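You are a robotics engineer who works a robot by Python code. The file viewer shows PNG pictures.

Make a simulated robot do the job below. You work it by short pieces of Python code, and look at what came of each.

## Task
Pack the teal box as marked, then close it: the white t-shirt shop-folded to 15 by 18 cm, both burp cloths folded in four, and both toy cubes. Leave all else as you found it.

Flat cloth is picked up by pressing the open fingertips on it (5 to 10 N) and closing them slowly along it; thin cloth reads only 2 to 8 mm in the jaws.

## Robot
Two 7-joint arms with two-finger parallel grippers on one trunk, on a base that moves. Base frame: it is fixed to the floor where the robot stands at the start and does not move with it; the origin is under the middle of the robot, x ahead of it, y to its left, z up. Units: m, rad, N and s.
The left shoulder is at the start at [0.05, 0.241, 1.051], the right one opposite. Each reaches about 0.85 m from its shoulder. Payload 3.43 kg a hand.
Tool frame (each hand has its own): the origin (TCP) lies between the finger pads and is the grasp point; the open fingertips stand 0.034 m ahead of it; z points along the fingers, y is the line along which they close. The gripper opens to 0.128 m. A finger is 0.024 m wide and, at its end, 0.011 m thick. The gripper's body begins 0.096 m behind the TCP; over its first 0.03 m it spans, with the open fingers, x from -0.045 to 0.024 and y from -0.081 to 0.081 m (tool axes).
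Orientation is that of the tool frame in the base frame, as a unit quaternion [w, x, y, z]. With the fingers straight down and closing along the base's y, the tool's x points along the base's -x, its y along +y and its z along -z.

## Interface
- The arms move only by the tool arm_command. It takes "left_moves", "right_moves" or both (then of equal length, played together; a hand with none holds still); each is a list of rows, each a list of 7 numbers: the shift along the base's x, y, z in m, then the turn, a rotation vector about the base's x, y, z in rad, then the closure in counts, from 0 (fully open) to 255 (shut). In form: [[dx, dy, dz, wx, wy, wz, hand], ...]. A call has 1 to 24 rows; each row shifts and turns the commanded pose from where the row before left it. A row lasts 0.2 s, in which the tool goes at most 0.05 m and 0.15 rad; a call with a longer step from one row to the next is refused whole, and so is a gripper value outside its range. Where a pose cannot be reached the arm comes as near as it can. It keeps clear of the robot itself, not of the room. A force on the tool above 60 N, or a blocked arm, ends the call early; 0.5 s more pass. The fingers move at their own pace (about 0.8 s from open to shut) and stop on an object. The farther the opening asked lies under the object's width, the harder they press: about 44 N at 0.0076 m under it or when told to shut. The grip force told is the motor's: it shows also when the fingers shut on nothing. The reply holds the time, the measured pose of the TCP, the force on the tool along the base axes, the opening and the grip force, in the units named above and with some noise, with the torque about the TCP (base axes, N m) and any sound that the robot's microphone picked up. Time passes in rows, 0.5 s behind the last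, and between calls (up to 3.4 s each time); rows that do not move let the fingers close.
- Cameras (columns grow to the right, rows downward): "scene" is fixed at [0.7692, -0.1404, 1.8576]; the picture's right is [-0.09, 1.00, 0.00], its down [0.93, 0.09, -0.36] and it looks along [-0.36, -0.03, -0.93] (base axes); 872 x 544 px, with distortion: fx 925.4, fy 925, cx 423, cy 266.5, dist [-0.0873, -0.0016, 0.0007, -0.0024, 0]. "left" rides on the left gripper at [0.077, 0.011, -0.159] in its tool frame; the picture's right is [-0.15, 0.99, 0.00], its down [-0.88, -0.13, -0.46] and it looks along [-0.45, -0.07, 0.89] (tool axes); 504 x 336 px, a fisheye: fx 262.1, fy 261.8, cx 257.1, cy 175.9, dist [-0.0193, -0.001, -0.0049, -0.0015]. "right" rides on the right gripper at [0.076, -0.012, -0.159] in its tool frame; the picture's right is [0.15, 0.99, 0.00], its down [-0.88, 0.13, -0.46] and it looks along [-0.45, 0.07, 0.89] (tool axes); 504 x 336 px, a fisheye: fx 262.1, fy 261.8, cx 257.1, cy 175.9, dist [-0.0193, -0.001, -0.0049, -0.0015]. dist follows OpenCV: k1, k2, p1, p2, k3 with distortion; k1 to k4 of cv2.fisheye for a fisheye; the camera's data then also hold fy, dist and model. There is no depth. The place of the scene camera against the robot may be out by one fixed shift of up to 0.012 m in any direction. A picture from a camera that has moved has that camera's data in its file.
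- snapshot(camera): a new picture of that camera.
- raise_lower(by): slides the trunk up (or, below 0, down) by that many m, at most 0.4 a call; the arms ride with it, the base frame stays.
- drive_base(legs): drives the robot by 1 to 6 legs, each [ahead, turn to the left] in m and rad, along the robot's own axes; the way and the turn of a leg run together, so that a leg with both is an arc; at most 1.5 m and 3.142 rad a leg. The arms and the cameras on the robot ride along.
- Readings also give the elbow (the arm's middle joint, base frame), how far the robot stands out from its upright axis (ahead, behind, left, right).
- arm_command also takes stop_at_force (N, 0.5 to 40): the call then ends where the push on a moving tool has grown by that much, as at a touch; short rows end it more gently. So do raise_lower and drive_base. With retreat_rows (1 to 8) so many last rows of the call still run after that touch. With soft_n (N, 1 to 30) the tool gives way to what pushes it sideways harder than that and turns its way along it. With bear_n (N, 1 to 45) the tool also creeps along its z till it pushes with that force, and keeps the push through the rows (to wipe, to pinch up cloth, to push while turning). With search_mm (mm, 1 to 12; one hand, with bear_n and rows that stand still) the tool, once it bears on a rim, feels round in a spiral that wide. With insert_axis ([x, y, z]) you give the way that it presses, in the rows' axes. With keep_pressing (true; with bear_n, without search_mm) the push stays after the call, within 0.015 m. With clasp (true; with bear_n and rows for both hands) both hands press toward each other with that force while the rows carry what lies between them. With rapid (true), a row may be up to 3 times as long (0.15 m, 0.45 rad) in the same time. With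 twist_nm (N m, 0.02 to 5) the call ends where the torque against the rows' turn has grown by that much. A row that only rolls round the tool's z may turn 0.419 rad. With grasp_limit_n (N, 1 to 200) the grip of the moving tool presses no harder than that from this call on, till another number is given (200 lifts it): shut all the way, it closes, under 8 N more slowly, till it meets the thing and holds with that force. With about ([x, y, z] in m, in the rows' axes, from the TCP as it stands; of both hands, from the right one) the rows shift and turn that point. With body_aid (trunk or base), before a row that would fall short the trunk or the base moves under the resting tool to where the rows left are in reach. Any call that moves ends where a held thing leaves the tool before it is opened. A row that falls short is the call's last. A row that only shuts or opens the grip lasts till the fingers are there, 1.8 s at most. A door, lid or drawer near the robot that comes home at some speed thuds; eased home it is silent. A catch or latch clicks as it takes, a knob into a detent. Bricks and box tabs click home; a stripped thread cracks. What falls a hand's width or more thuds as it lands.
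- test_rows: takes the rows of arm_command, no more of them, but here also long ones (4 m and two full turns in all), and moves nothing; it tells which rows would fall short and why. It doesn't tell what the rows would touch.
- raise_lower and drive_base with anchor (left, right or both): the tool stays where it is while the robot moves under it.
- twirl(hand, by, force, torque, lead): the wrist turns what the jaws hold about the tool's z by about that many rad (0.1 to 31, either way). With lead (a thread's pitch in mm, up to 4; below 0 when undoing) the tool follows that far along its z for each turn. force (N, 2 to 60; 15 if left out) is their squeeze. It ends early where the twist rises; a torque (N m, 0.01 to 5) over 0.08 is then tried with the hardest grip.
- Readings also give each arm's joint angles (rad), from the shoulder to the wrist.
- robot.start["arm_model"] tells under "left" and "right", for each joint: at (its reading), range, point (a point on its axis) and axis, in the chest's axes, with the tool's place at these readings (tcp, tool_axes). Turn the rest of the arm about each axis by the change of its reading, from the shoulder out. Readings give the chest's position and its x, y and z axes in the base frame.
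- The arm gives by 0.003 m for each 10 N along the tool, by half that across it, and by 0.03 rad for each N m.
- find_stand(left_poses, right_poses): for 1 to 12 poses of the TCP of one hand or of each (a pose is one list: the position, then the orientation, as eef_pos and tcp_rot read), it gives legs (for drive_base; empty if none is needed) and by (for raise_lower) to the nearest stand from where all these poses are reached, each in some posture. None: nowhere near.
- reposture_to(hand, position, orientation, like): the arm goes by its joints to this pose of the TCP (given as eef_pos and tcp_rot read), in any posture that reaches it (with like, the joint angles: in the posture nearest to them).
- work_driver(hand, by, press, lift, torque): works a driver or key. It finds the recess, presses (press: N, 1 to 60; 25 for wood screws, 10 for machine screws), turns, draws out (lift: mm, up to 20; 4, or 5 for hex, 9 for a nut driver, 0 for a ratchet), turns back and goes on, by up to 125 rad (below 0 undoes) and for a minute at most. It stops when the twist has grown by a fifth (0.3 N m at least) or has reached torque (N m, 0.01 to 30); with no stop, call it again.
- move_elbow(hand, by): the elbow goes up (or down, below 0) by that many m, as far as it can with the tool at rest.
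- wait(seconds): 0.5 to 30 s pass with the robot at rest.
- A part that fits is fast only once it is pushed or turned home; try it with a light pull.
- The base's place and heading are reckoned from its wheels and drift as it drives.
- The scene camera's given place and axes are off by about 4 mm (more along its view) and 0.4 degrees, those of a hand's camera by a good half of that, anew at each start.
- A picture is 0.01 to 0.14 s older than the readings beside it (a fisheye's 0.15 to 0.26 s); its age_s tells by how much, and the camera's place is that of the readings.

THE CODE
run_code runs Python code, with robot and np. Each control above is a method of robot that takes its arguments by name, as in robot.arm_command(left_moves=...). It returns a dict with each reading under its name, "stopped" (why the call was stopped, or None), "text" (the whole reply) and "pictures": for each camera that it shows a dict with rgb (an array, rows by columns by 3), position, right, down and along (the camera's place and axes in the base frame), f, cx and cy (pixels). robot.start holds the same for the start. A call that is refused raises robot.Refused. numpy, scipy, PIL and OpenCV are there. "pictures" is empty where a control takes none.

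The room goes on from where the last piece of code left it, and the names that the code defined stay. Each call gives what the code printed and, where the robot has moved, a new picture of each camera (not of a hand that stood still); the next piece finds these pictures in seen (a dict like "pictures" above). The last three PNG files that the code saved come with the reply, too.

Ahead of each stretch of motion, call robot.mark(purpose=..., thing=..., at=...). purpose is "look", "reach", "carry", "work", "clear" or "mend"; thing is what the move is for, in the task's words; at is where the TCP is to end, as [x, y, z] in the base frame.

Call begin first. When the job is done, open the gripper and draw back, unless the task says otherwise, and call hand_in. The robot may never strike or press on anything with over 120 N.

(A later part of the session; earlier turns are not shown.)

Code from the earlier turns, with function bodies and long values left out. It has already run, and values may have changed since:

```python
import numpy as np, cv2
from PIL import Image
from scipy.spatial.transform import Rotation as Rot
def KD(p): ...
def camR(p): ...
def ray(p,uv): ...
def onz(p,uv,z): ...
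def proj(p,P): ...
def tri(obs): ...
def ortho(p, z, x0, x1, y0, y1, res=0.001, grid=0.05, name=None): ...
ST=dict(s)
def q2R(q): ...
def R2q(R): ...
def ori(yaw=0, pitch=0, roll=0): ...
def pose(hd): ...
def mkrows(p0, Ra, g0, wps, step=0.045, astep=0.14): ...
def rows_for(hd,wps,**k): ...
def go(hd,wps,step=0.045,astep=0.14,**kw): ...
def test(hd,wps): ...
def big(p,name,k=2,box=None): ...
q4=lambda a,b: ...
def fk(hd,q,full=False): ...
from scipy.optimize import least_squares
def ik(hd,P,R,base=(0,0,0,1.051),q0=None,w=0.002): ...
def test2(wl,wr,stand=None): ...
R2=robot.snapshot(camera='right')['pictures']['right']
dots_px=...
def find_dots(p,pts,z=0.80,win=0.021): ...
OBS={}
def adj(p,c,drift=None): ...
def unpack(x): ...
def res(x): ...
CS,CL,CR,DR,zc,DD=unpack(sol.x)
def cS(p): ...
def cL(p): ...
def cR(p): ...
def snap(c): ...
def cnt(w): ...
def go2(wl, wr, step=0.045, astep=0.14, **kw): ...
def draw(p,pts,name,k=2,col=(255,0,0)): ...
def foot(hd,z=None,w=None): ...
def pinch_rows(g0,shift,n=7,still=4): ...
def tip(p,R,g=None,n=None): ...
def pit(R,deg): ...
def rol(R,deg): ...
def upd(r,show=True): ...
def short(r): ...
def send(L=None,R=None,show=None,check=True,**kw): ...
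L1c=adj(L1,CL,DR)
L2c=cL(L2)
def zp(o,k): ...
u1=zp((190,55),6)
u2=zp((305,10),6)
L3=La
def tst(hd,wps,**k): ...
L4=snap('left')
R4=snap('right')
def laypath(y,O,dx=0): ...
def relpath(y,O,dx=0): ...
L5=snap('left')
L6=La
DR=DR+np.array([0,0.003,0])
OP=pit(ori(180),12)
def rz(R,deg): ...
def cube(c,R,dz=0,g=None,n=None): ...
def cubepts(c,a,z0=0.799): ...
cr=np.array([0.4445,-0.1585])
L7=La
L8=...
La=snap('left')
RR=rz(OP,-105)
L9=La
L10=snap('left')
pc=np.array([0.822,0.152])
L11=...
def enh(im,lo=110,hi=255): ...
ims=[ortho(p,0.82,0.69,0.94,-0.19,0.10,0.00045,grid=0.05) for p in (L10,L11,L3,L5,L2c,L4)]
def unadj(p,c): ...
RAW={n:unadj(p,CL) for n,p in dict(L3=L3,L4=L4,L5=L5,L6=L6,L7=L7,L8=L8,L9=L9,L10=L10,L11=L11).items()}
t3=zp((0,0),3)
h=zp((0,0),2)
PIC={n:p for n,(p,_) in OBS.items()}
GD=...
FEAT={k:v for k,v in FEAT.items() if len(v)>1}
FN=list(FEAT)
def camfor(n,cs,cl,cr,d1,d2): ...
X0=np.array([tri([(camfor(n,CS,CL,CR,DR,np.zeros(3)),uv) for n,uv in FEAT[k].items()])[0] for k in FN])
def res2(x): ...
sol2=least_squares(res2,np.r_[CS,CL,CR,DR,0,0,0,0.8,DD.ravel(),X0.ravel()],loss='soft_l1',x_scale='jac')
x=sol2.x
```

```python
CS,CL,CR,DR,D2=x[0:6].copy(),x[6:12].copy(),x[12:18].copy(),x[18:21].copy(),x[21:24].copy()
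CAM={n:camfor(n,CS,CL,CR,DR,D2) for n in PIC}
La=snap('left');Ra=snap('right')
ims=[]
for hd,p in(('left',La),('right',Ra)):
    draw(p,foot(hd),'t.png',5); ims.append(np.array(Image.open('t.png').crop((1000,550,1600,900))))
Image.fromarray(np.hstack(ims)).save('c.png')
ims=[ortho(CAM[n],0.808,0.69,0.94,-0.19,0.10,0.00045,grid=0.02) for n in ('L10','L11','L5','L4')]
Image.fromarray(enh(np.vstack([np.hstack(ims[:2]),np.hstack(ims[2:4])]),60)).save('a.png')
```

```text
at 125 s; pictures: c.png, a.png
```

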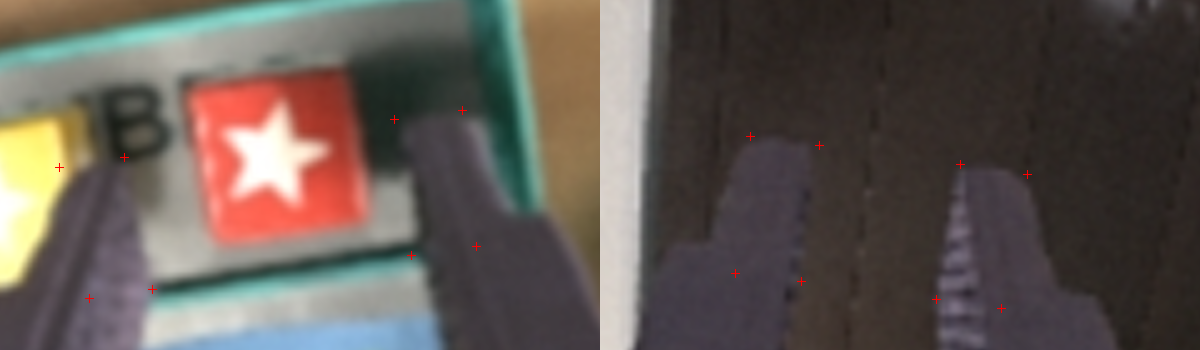

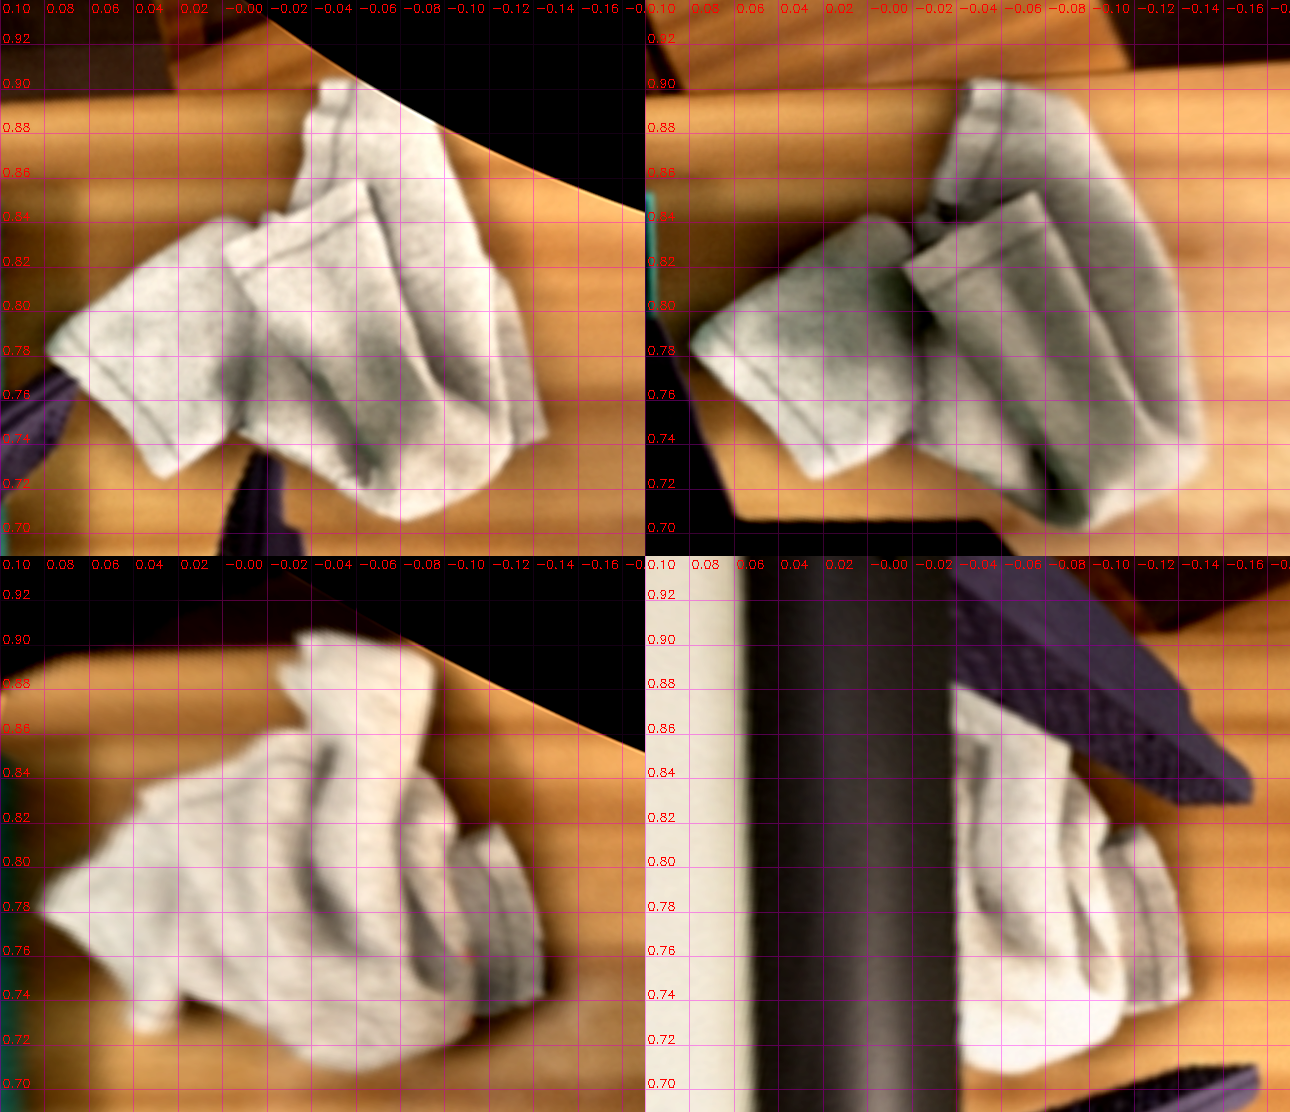

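```python
ZT=0.80
def hand(yaw,lean=0):
    # lean>0: fingers point toward the camera's side, the closing line stays level
    return ori(yaw)*Rot.from_euler('y',lean,degrees=True)
OA=hand(131.8); OD=hand(-85,25); print(OD.apply([0,0,1]),OD.apply([0,1,0]))
gA,gD=cnt(0.084),cnt(0.088)
pA=np.array([0.765,0.0396,0.80]); pD=np.array([0.779,-0.127,0.805])
wl=[tip([0.785,0.085,0.89],hand(150),gA),tip(pA+[0,0,0.06],OA,gA)]
wr=[tip([0.74,-0.27,0.90],hand(-86,18),gD),tip(pD+[0,-0.02,0.06],OD,gD)]
go2(wl+[tip(pA,OA)],wr+[tip(pD,OD)],dry=True)
```

```text
[-0.0368  0.421  -0.9063] [0.9962 0.0872 0.    ]
13 every row is in reach
at 125 s; pictures: scene
```

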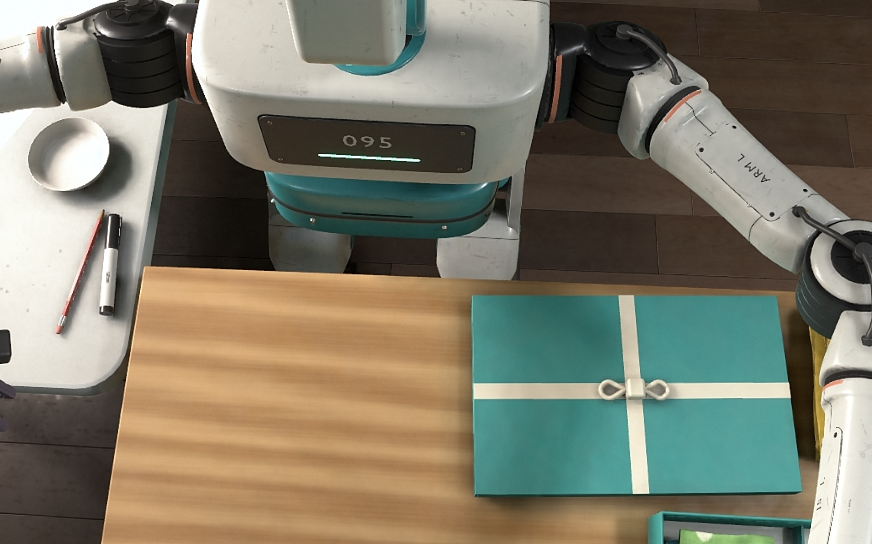

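```python
robot.mark(purpose='reach',thing='white t-shirt',at=[0.765,0.04,0.835])
r=go2(wl,wr)
La=snap('left');Ra=snap('right'); L12,R12=La,Ra
def footat(p,R,w):
    return np.array([np.array(p)+R.apply([sx*0.012,sy*(w/2+d),0]) for sx in(-1,1) for sy in(-1,1) for d in(0,0.011)])
draw(Ra,footat(pD,OD,0.088),'a.png',3);draw(La,footat(pA,OA,0.084),'b.png',3)
```

```text
t 127.9 stopped: None
  left [0.7643, 0.04, 0.8941] [0.0, 0.912, -0.409, -0.003] F [0.5, 1.8, 1.4] w 0.0836 g 0.1
  right [0.7816, -0.1617, 0.8959] [-0.158, 0.662, 0.718, 0.144] F [-1.3, 0.9, 0.5] w 0.088 g 0.0
at 128 s; pictures: scene, right, left, a.png, b.png
```

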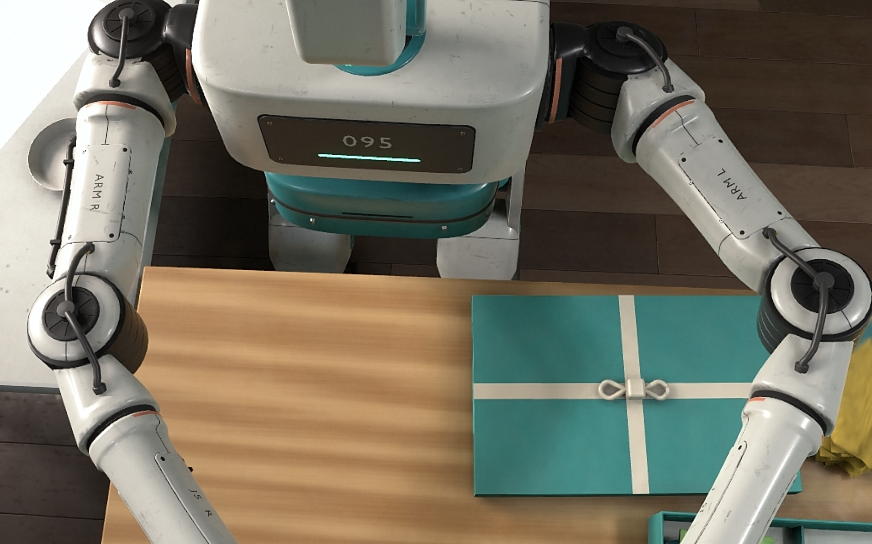

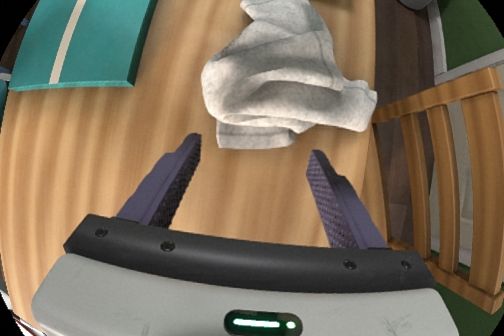

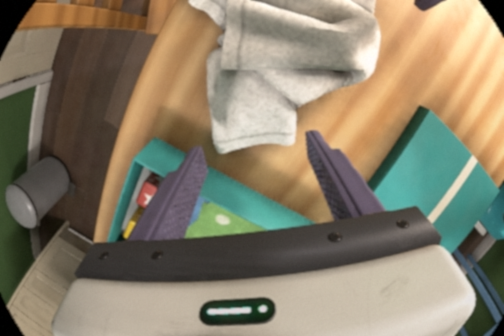

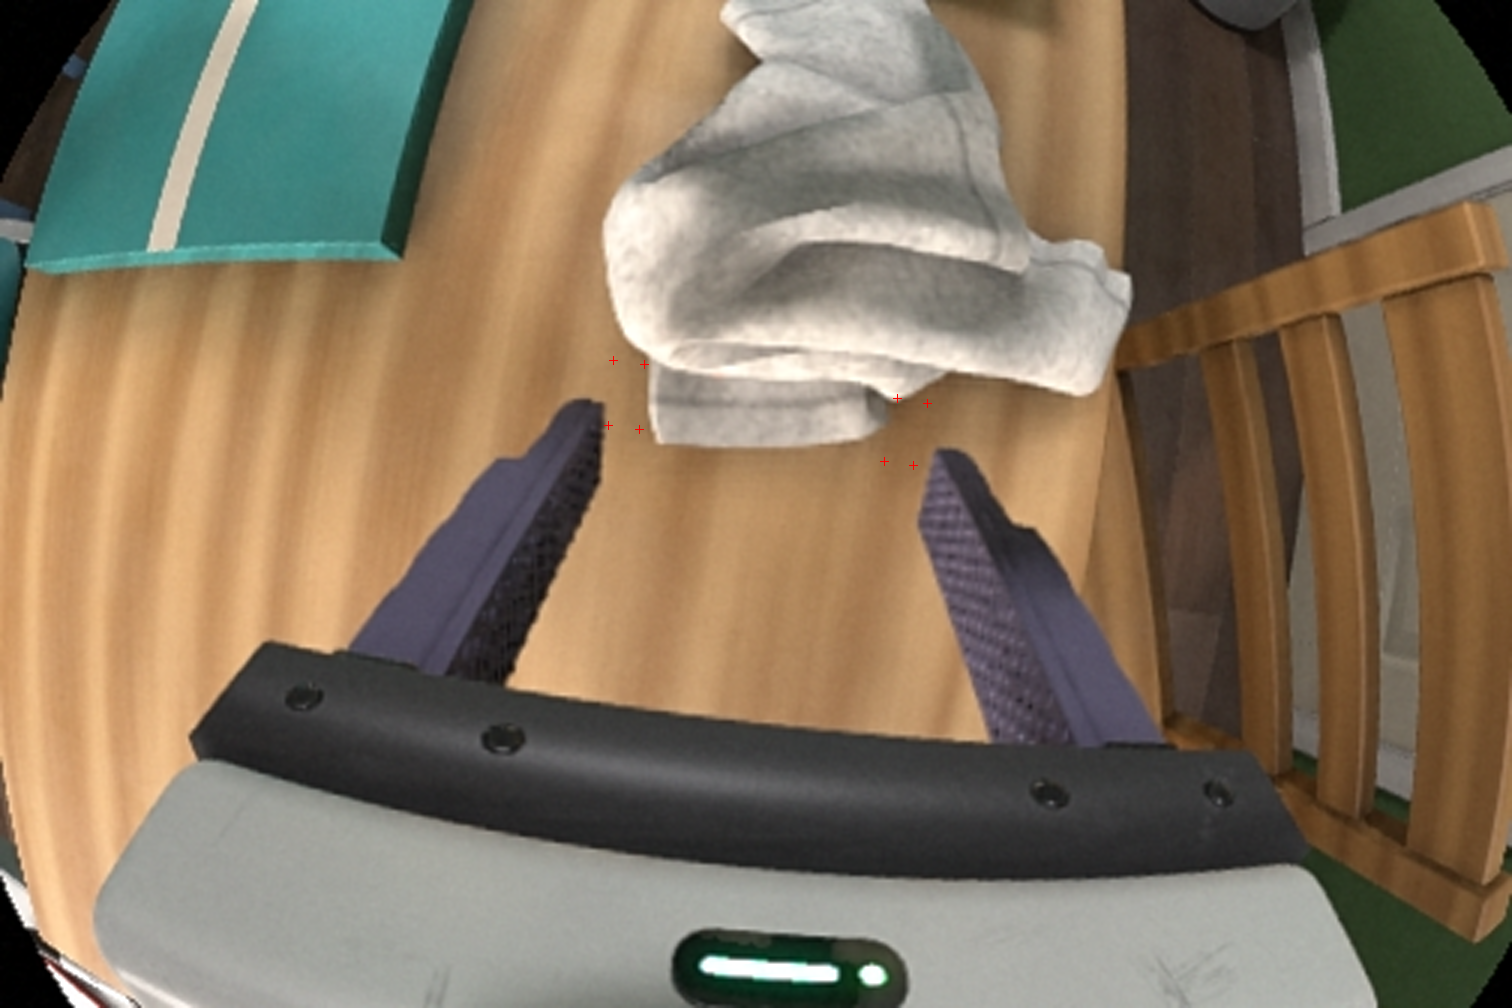

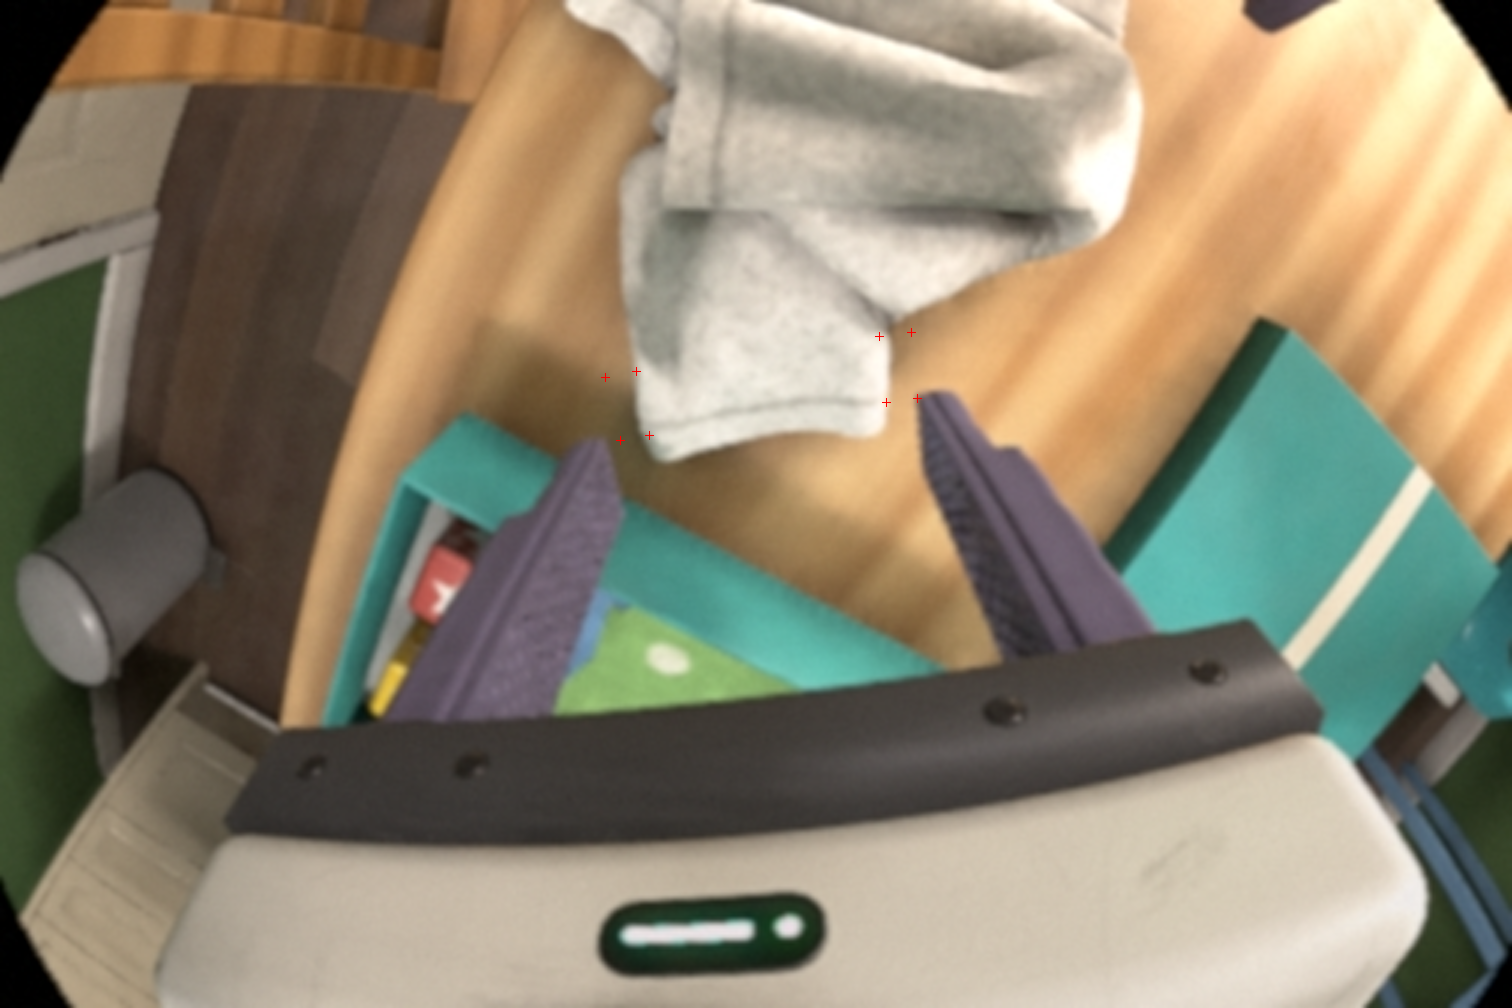

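```python
pD=np.array([0.78,-0.1285,0.805])
r=go2([tip(pA+[0,0,0.025],OA),tip(pA+[0,0,0.004],OA)],[tip(pD+[0,-0.012,0.025],OD),tip(pD+[0,-0.001,0.003],OD)],step=0.025)
robot.mark(purpose='work',thing='white t-shirt',at=[0.765,0.04,0.835])
r=send(L=pinch_rows(gA,[0,0,0],n=12,still=3),R=pinch_rows(gD,[0,0,0],n=12,still=3),bear_n=5)
big(snap('right'),'a.png',4,(130,0,400,200));big(snap('left'),'b.png',4,(130,0,400,200))
```

```text
t 129.1 stopped: None
  left [0.7653, 0.0401, 0.8381] [0.0, 0.912, -0.409, 0.002] F [0.5, -1.1, 2.0] w 0.0836 g 0.1
  right [0.7802, -0.1445, 0.8386] [-0.159, 0.66, 0.719, 0.149] F [0.2, -1.0, 0.0] w 0.088 g 0.1
t 139.9 stopped: None
  left [0.7654, 0.0397, 0.8353] [0.001, 0.913, -0.408, 0.002] F [1.5, 1.1, 5.1] w 0.0076 g 10.0
  right [0.7801, -0.1423, 0.836] [-0.162, 0.659, 0.72, 0.149] F [-0.4, 0.0, 5.9] w 0.0044 g 43.9
at 140 s; pictures: scene, right, left, a.png, b.png
```

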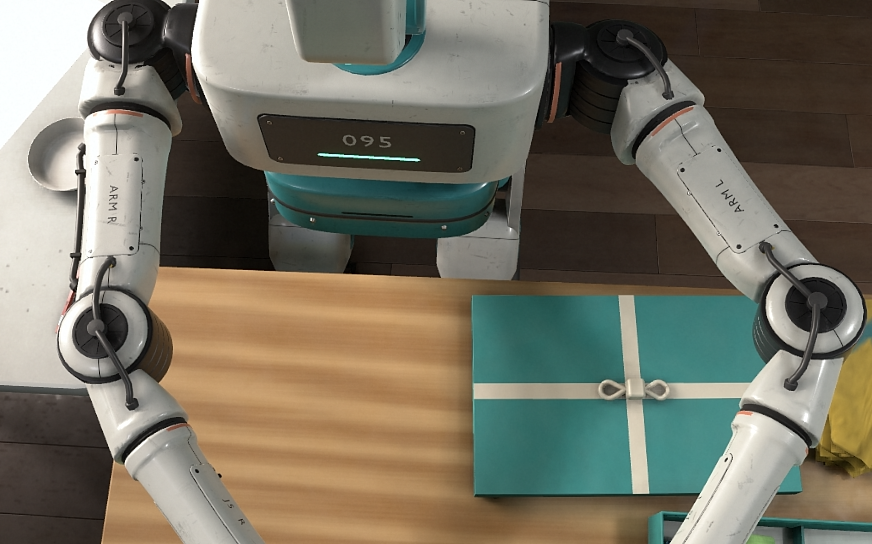

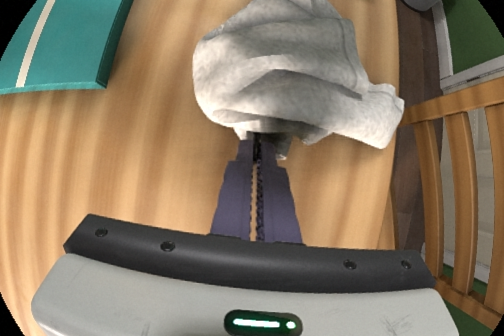

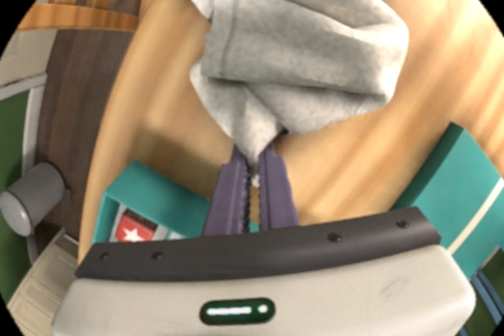

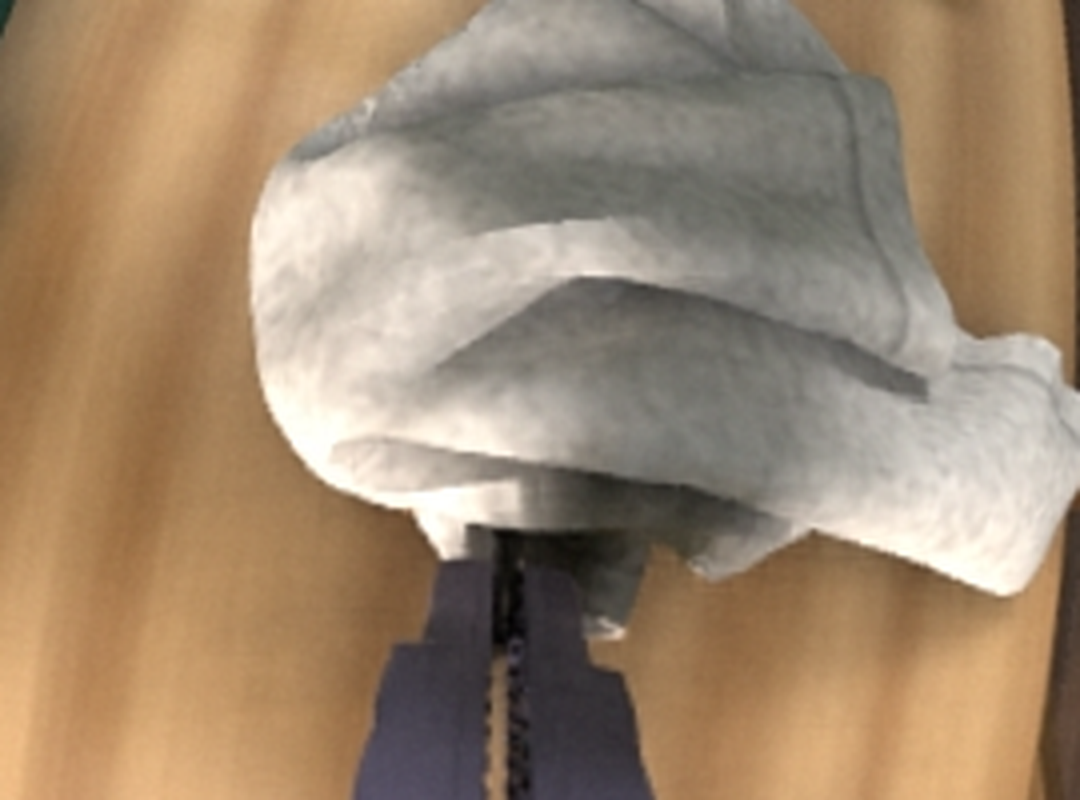

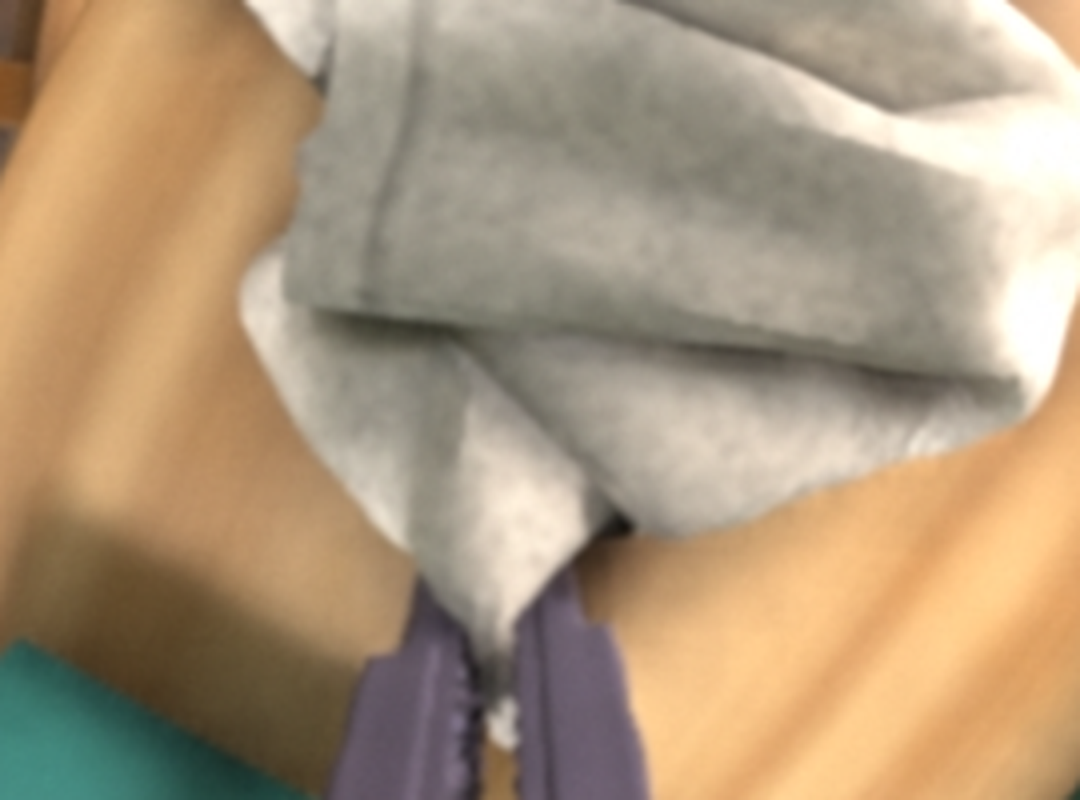

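```python
robot.mark(purpose='work',thing='white t-shirt',at=[0.78,-0.02,0.97])
r=send(L=[[0]*6+[255]]*2,R=[[0]*6+[255]]*2,show=[]) if False else None
r=go2([tip([0.768,0.036,0.83],OA,None,2),tip([0.78,0.02,0.88],hand(118)),tip([0.785,-0.01,0.94],hand(100,5))],
      [tip([0.782,-0.145,0.835],OD,None,2),tip([0.787,-0.20,0.885],hand(-87,20)),tip([0.788,-0.27,0.94],hand(-90,15))],step=0.025)
big(snap('right'),'a.png',3);big(snap('left'),'b.png',3)
```

```text
t 142.2 stopped: None
  left [0.7841, -0.0074, 0.9717] [0.029, 0.766, -0.642, 0.034] F [-1.0, -0.8, -1.8] w 0.0067 g 5.3
  right [0.7883, -0.2772, 0.9704] [-0.092, 0.701, 0.702, 0.092] F [1.2, 1.9, -0.1] w 0.0044 g 44.0
at 142 s; pictures: scene, right, left, a.png, b.png
```

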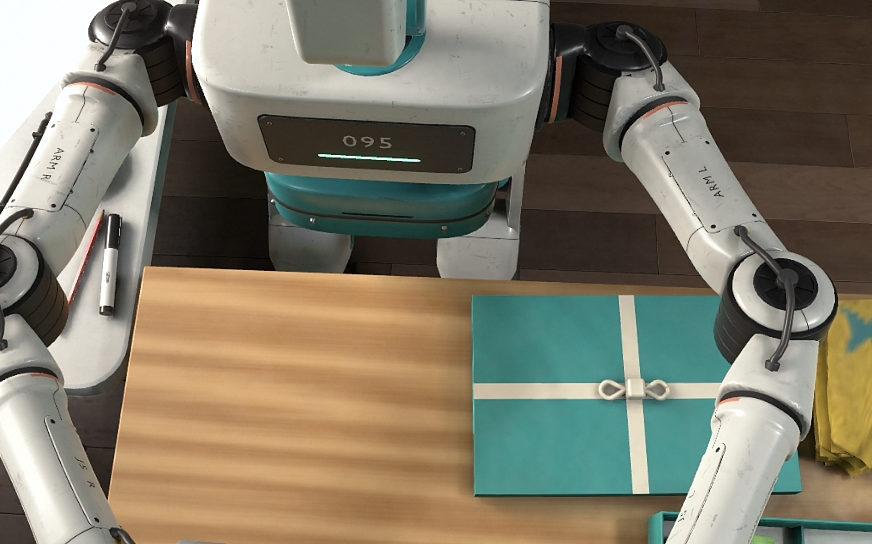

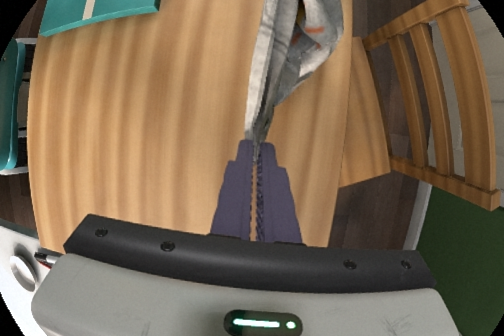

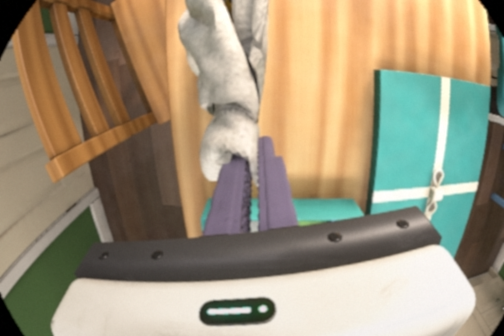

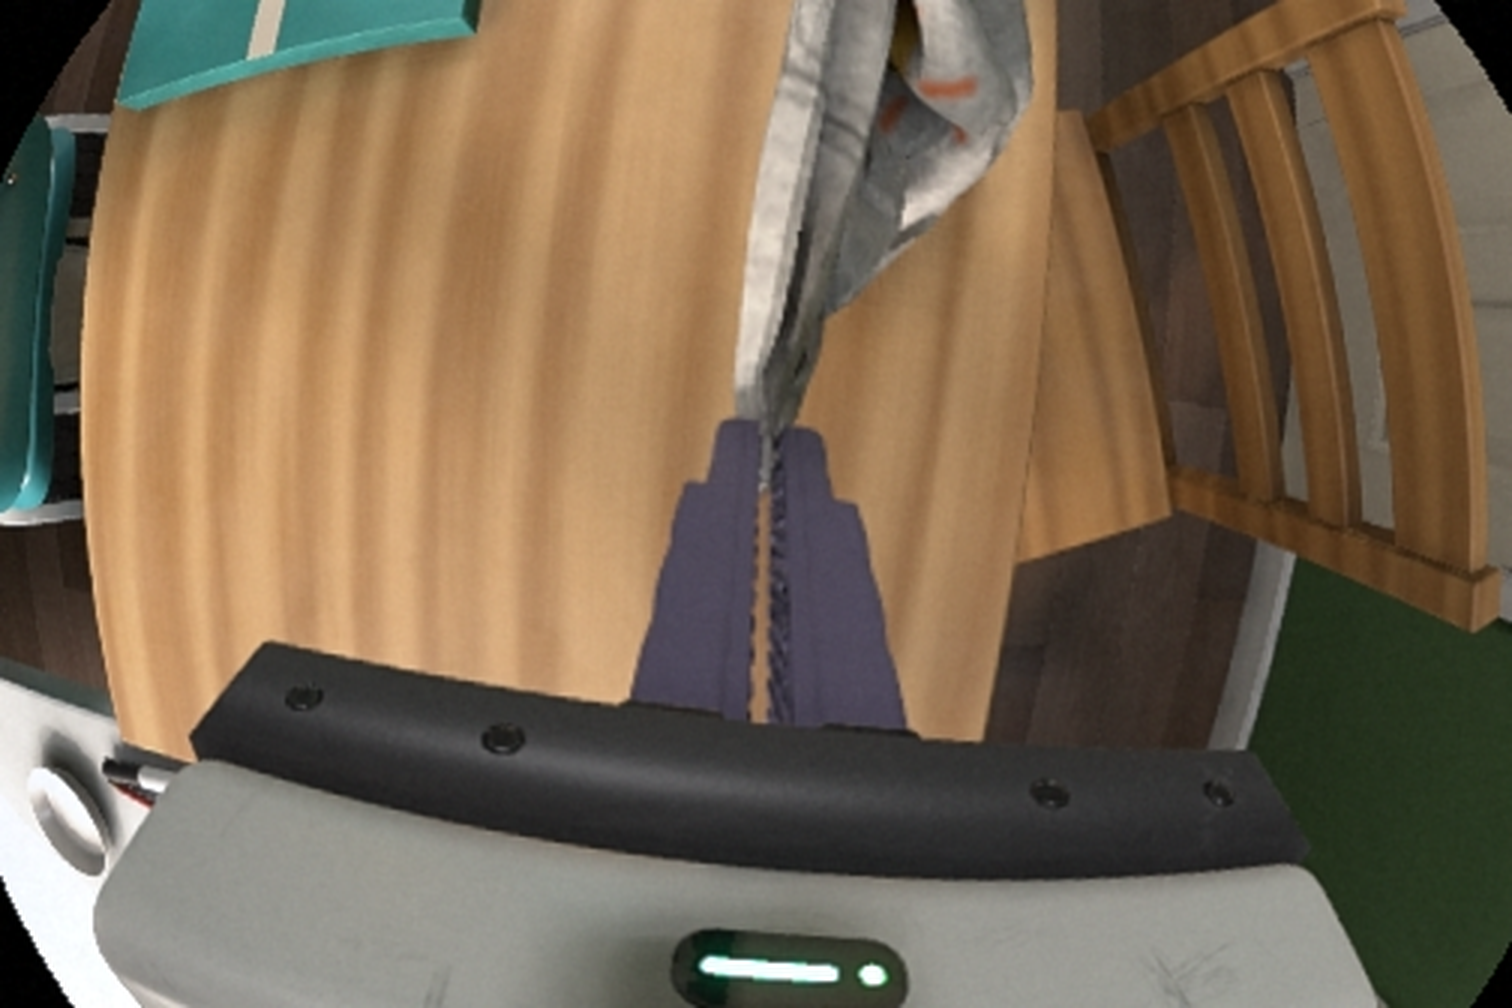

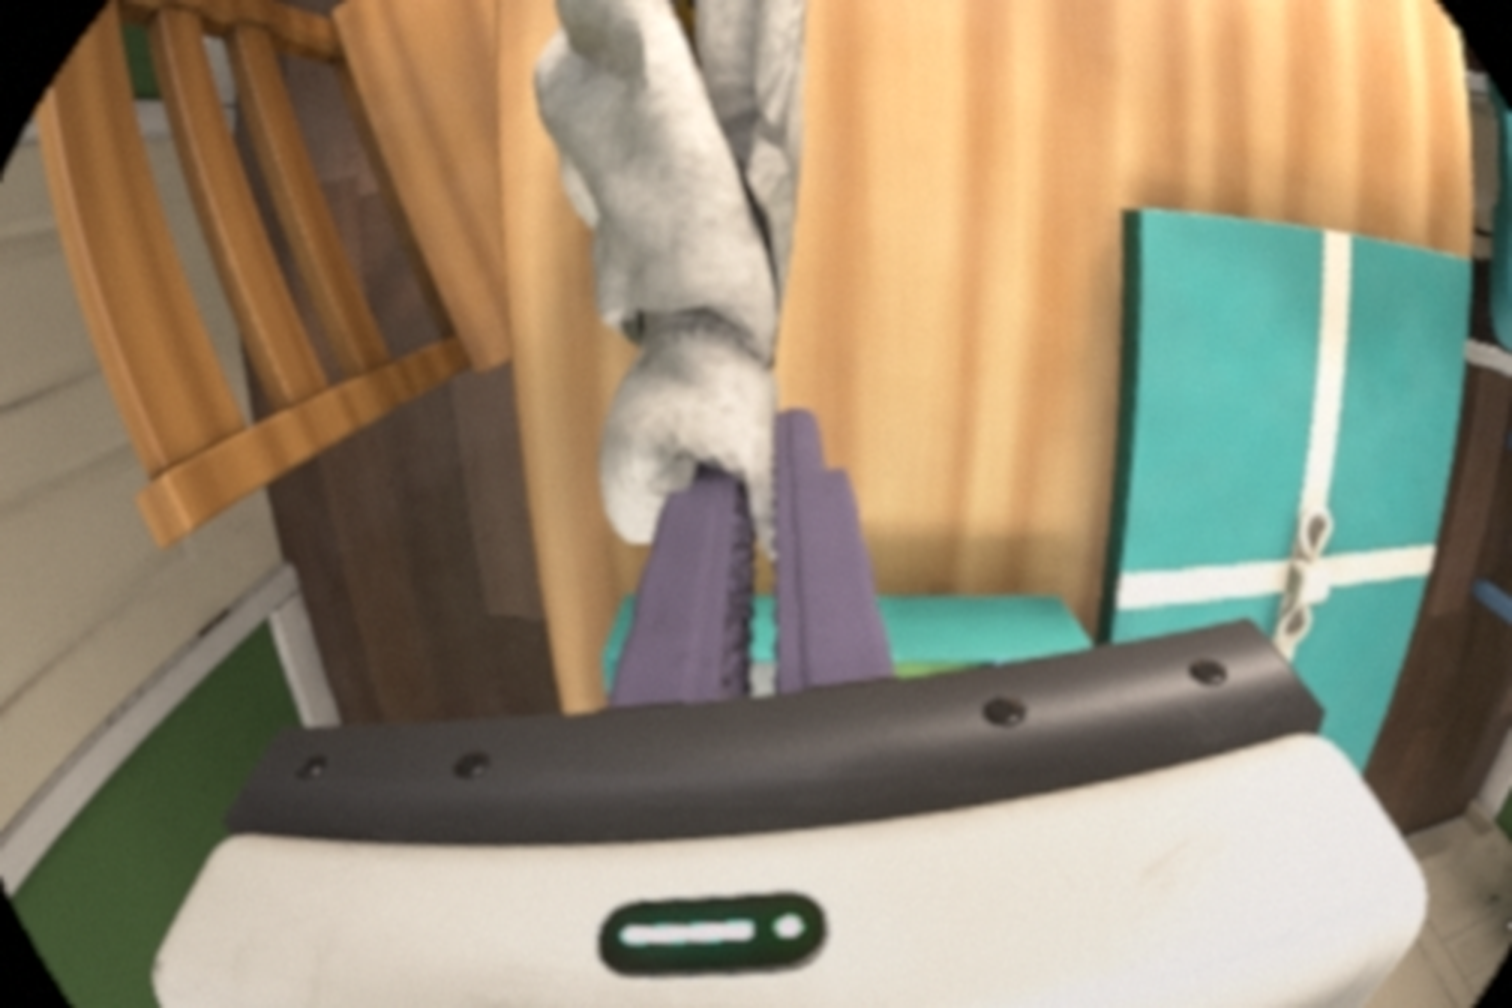

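```python
robot.mark(purpose='work',thing='white t-shirt',at=[0.56,-0.11,1.11])
r=go2([tip([0.72,-0.06,1.04],hand(92,10)),tip([0.55,-0.115,1.09],hand(90,15))],
      [tip([0.72,-0.335,1.04],hand(-90,15)),tip([0.55,-0.40,1.09],hand(-90,15))],step=0.035)
big(snap('scene'),'c.png',3,(80,220,520,544))
big(snap('right'),'a.png',3,(120,0,400,200));big(snap('left'),'b.png',3,(120,0,400,200))
```

```text
t 145.5 stopped: None
  left [0.5502, -0.1059, 1.1225] [-0.092, -0.701, 0.701, -0.091] F [0.2, 0.5, 0.2] w 0.0065 g 4.7
  right [0.5492, -0.4085, 1.1224] [-0.091, 0.701, 0.702, 0.091] F [1.9, 0.3, -0.7] w 0.0044 g 44.1
at 146 s; pictures: scene, right, left, c.png, a.png, b.png
```

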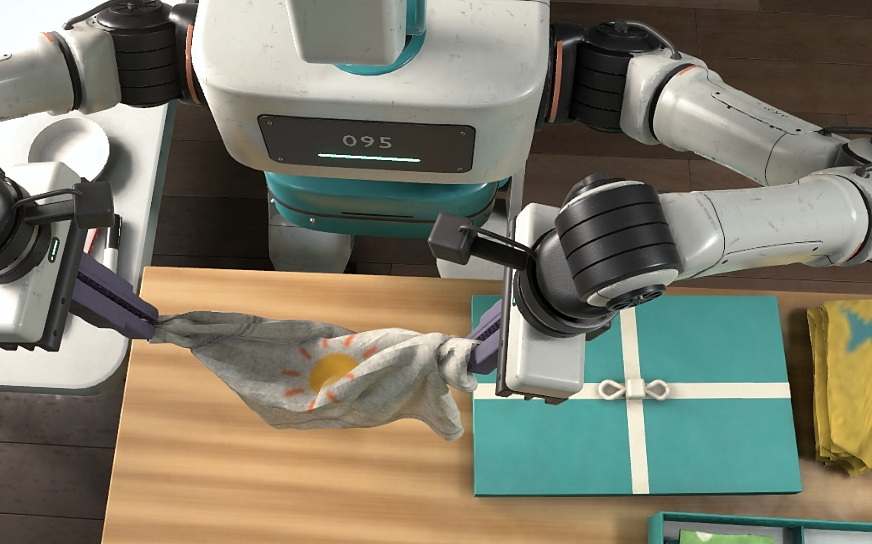

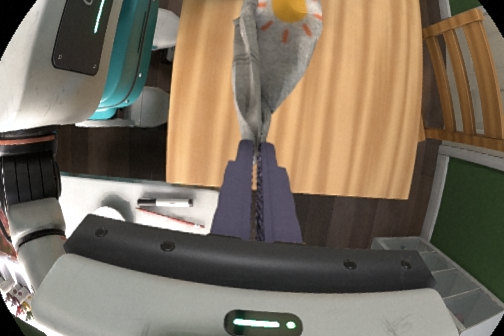

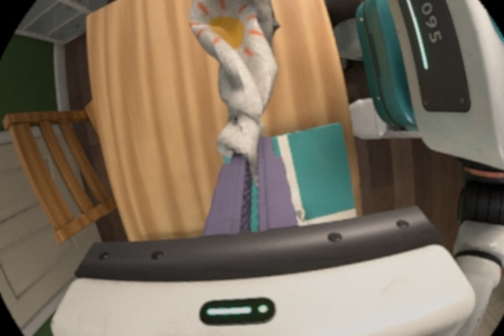

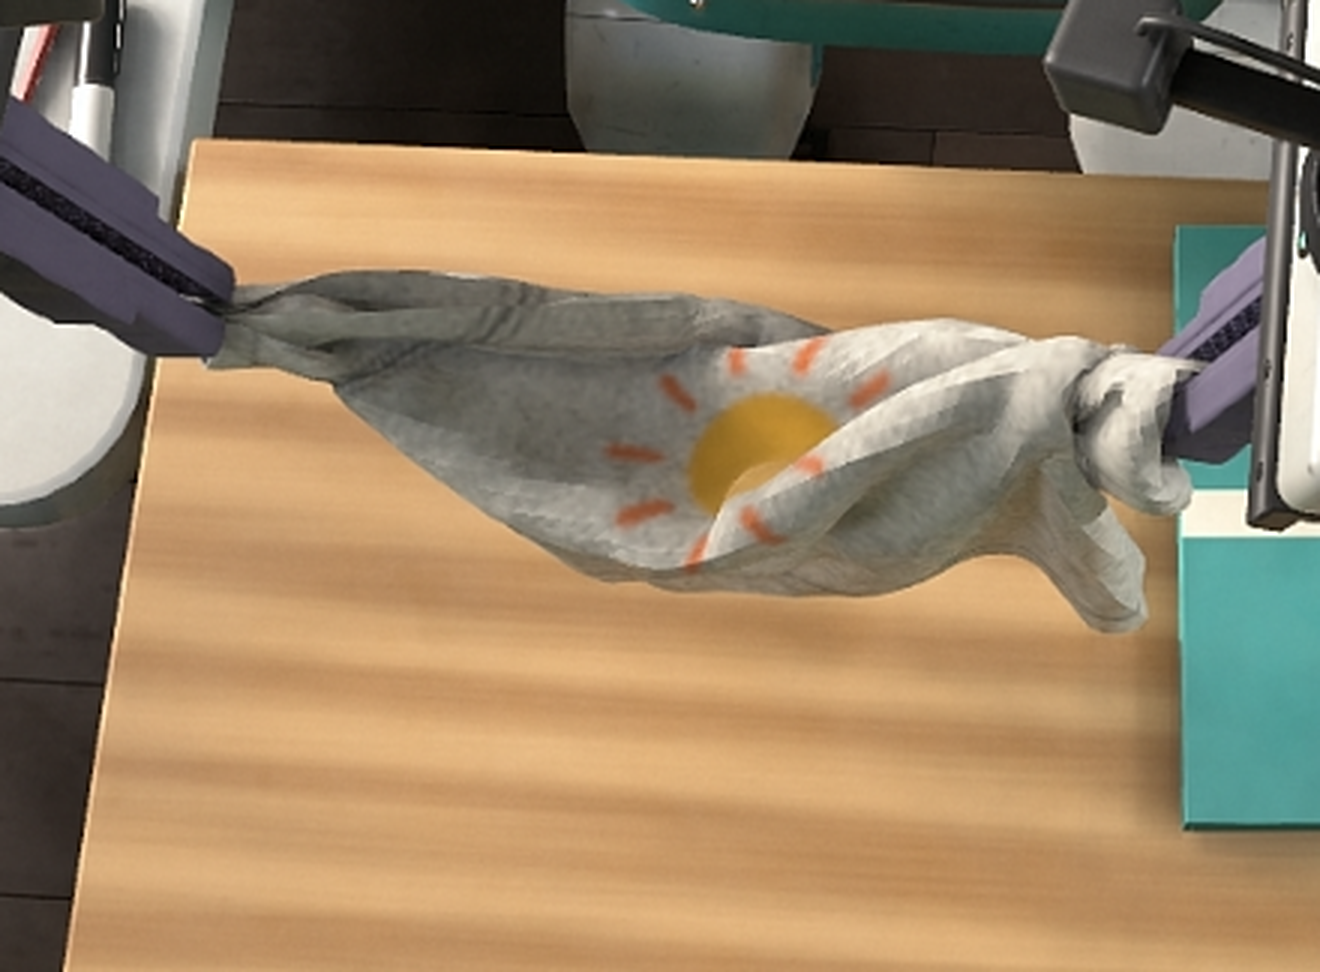

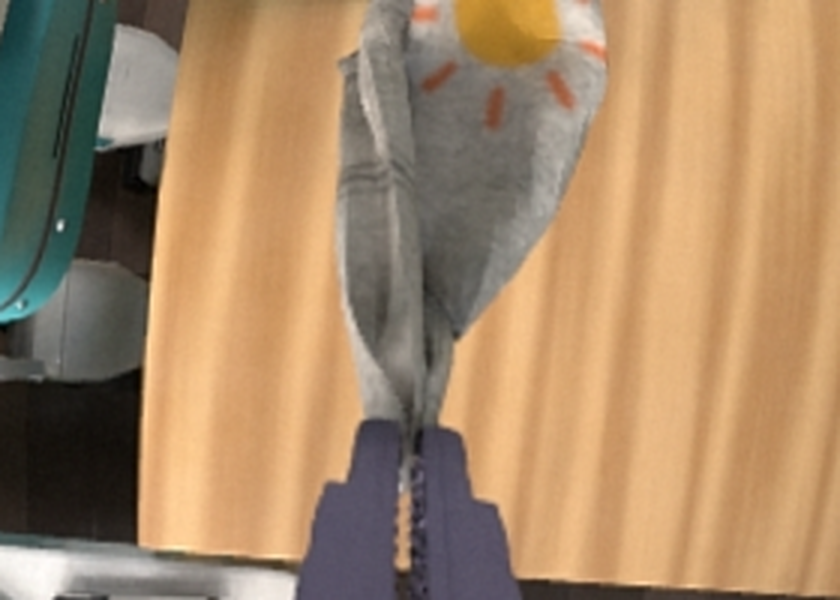

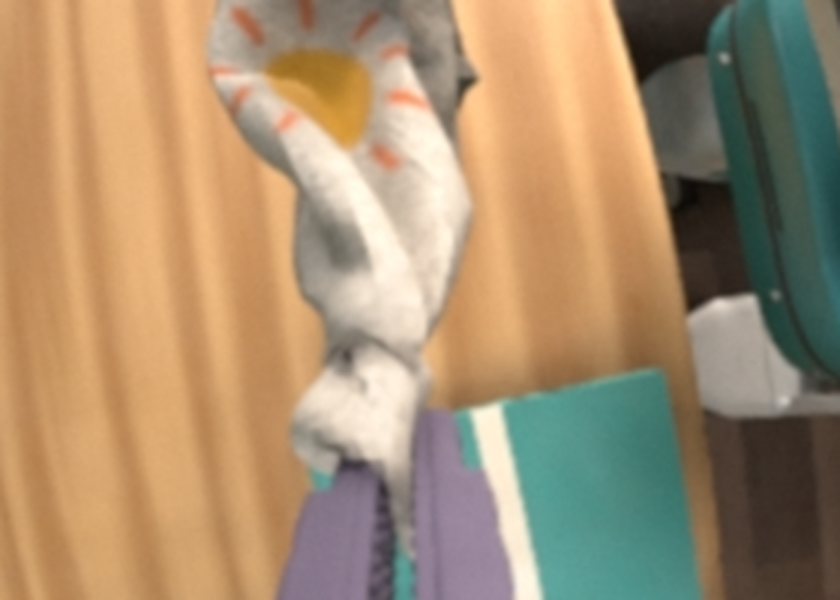

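```python
def rollz(R,deg): return R*Rot.from_euler('z',deg,degrees=True)
B=hand(90,50)
wl=[tip([0.56,-0.13,1.11],rollz(B,-30)),tip([0.57,-0.135,1.115],rollz(B,-105)),tip([0.58,-0.13,1.11],rollz(B,-180))]
wr=[tip([0.56,-0.40,1.085],hand(-90,15)),tip([0.57,-0.40,1.08],hand(-90,15)),tip([0.58,-0.41,1.085],hand(-90,15))]
go2(wl,wr,dry=True,astep=0.148)
```

```text
24 every row is in reach
at 148 s; pictures: scene
```

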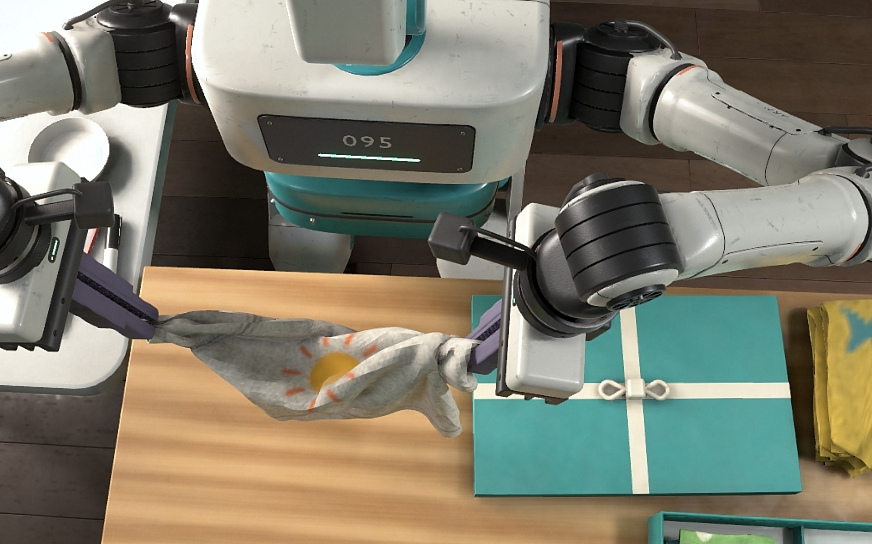

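```python
robot.mark(purpose='work',thing='white t-shirt',at=[0.58,-0.104,1.132])
r=go2(wl,wr,astep=0.148)
print(ST['left_joint angles'])
big(snap('scene'),'c.png',3,(80,220,520,544))
big(snap('right'),'a.png',3,(120,0,400,200));big(snap('left'),'b.png',2)
```

```text
t 152.8 stopped: None
  left [0.5797, -0.1038, 1.1321] [0.3, 0.641, 0.641, -0.298] F [-1.8, -0.9, 0.9] w 0.0044 g 43.6
  right [0.5803, -0.4184, 1.1176] [-0.091, 0.704, 0.699, 0.092] F [-1.2, 2.0, -1.4] w 0.0044 g 43.7
[2.424, 0.977, -1.916, 1.752, -0.407, 1.253, 2.297]
at 153 s; pictures: scene, right, left, c.png, a.png, b.png
```

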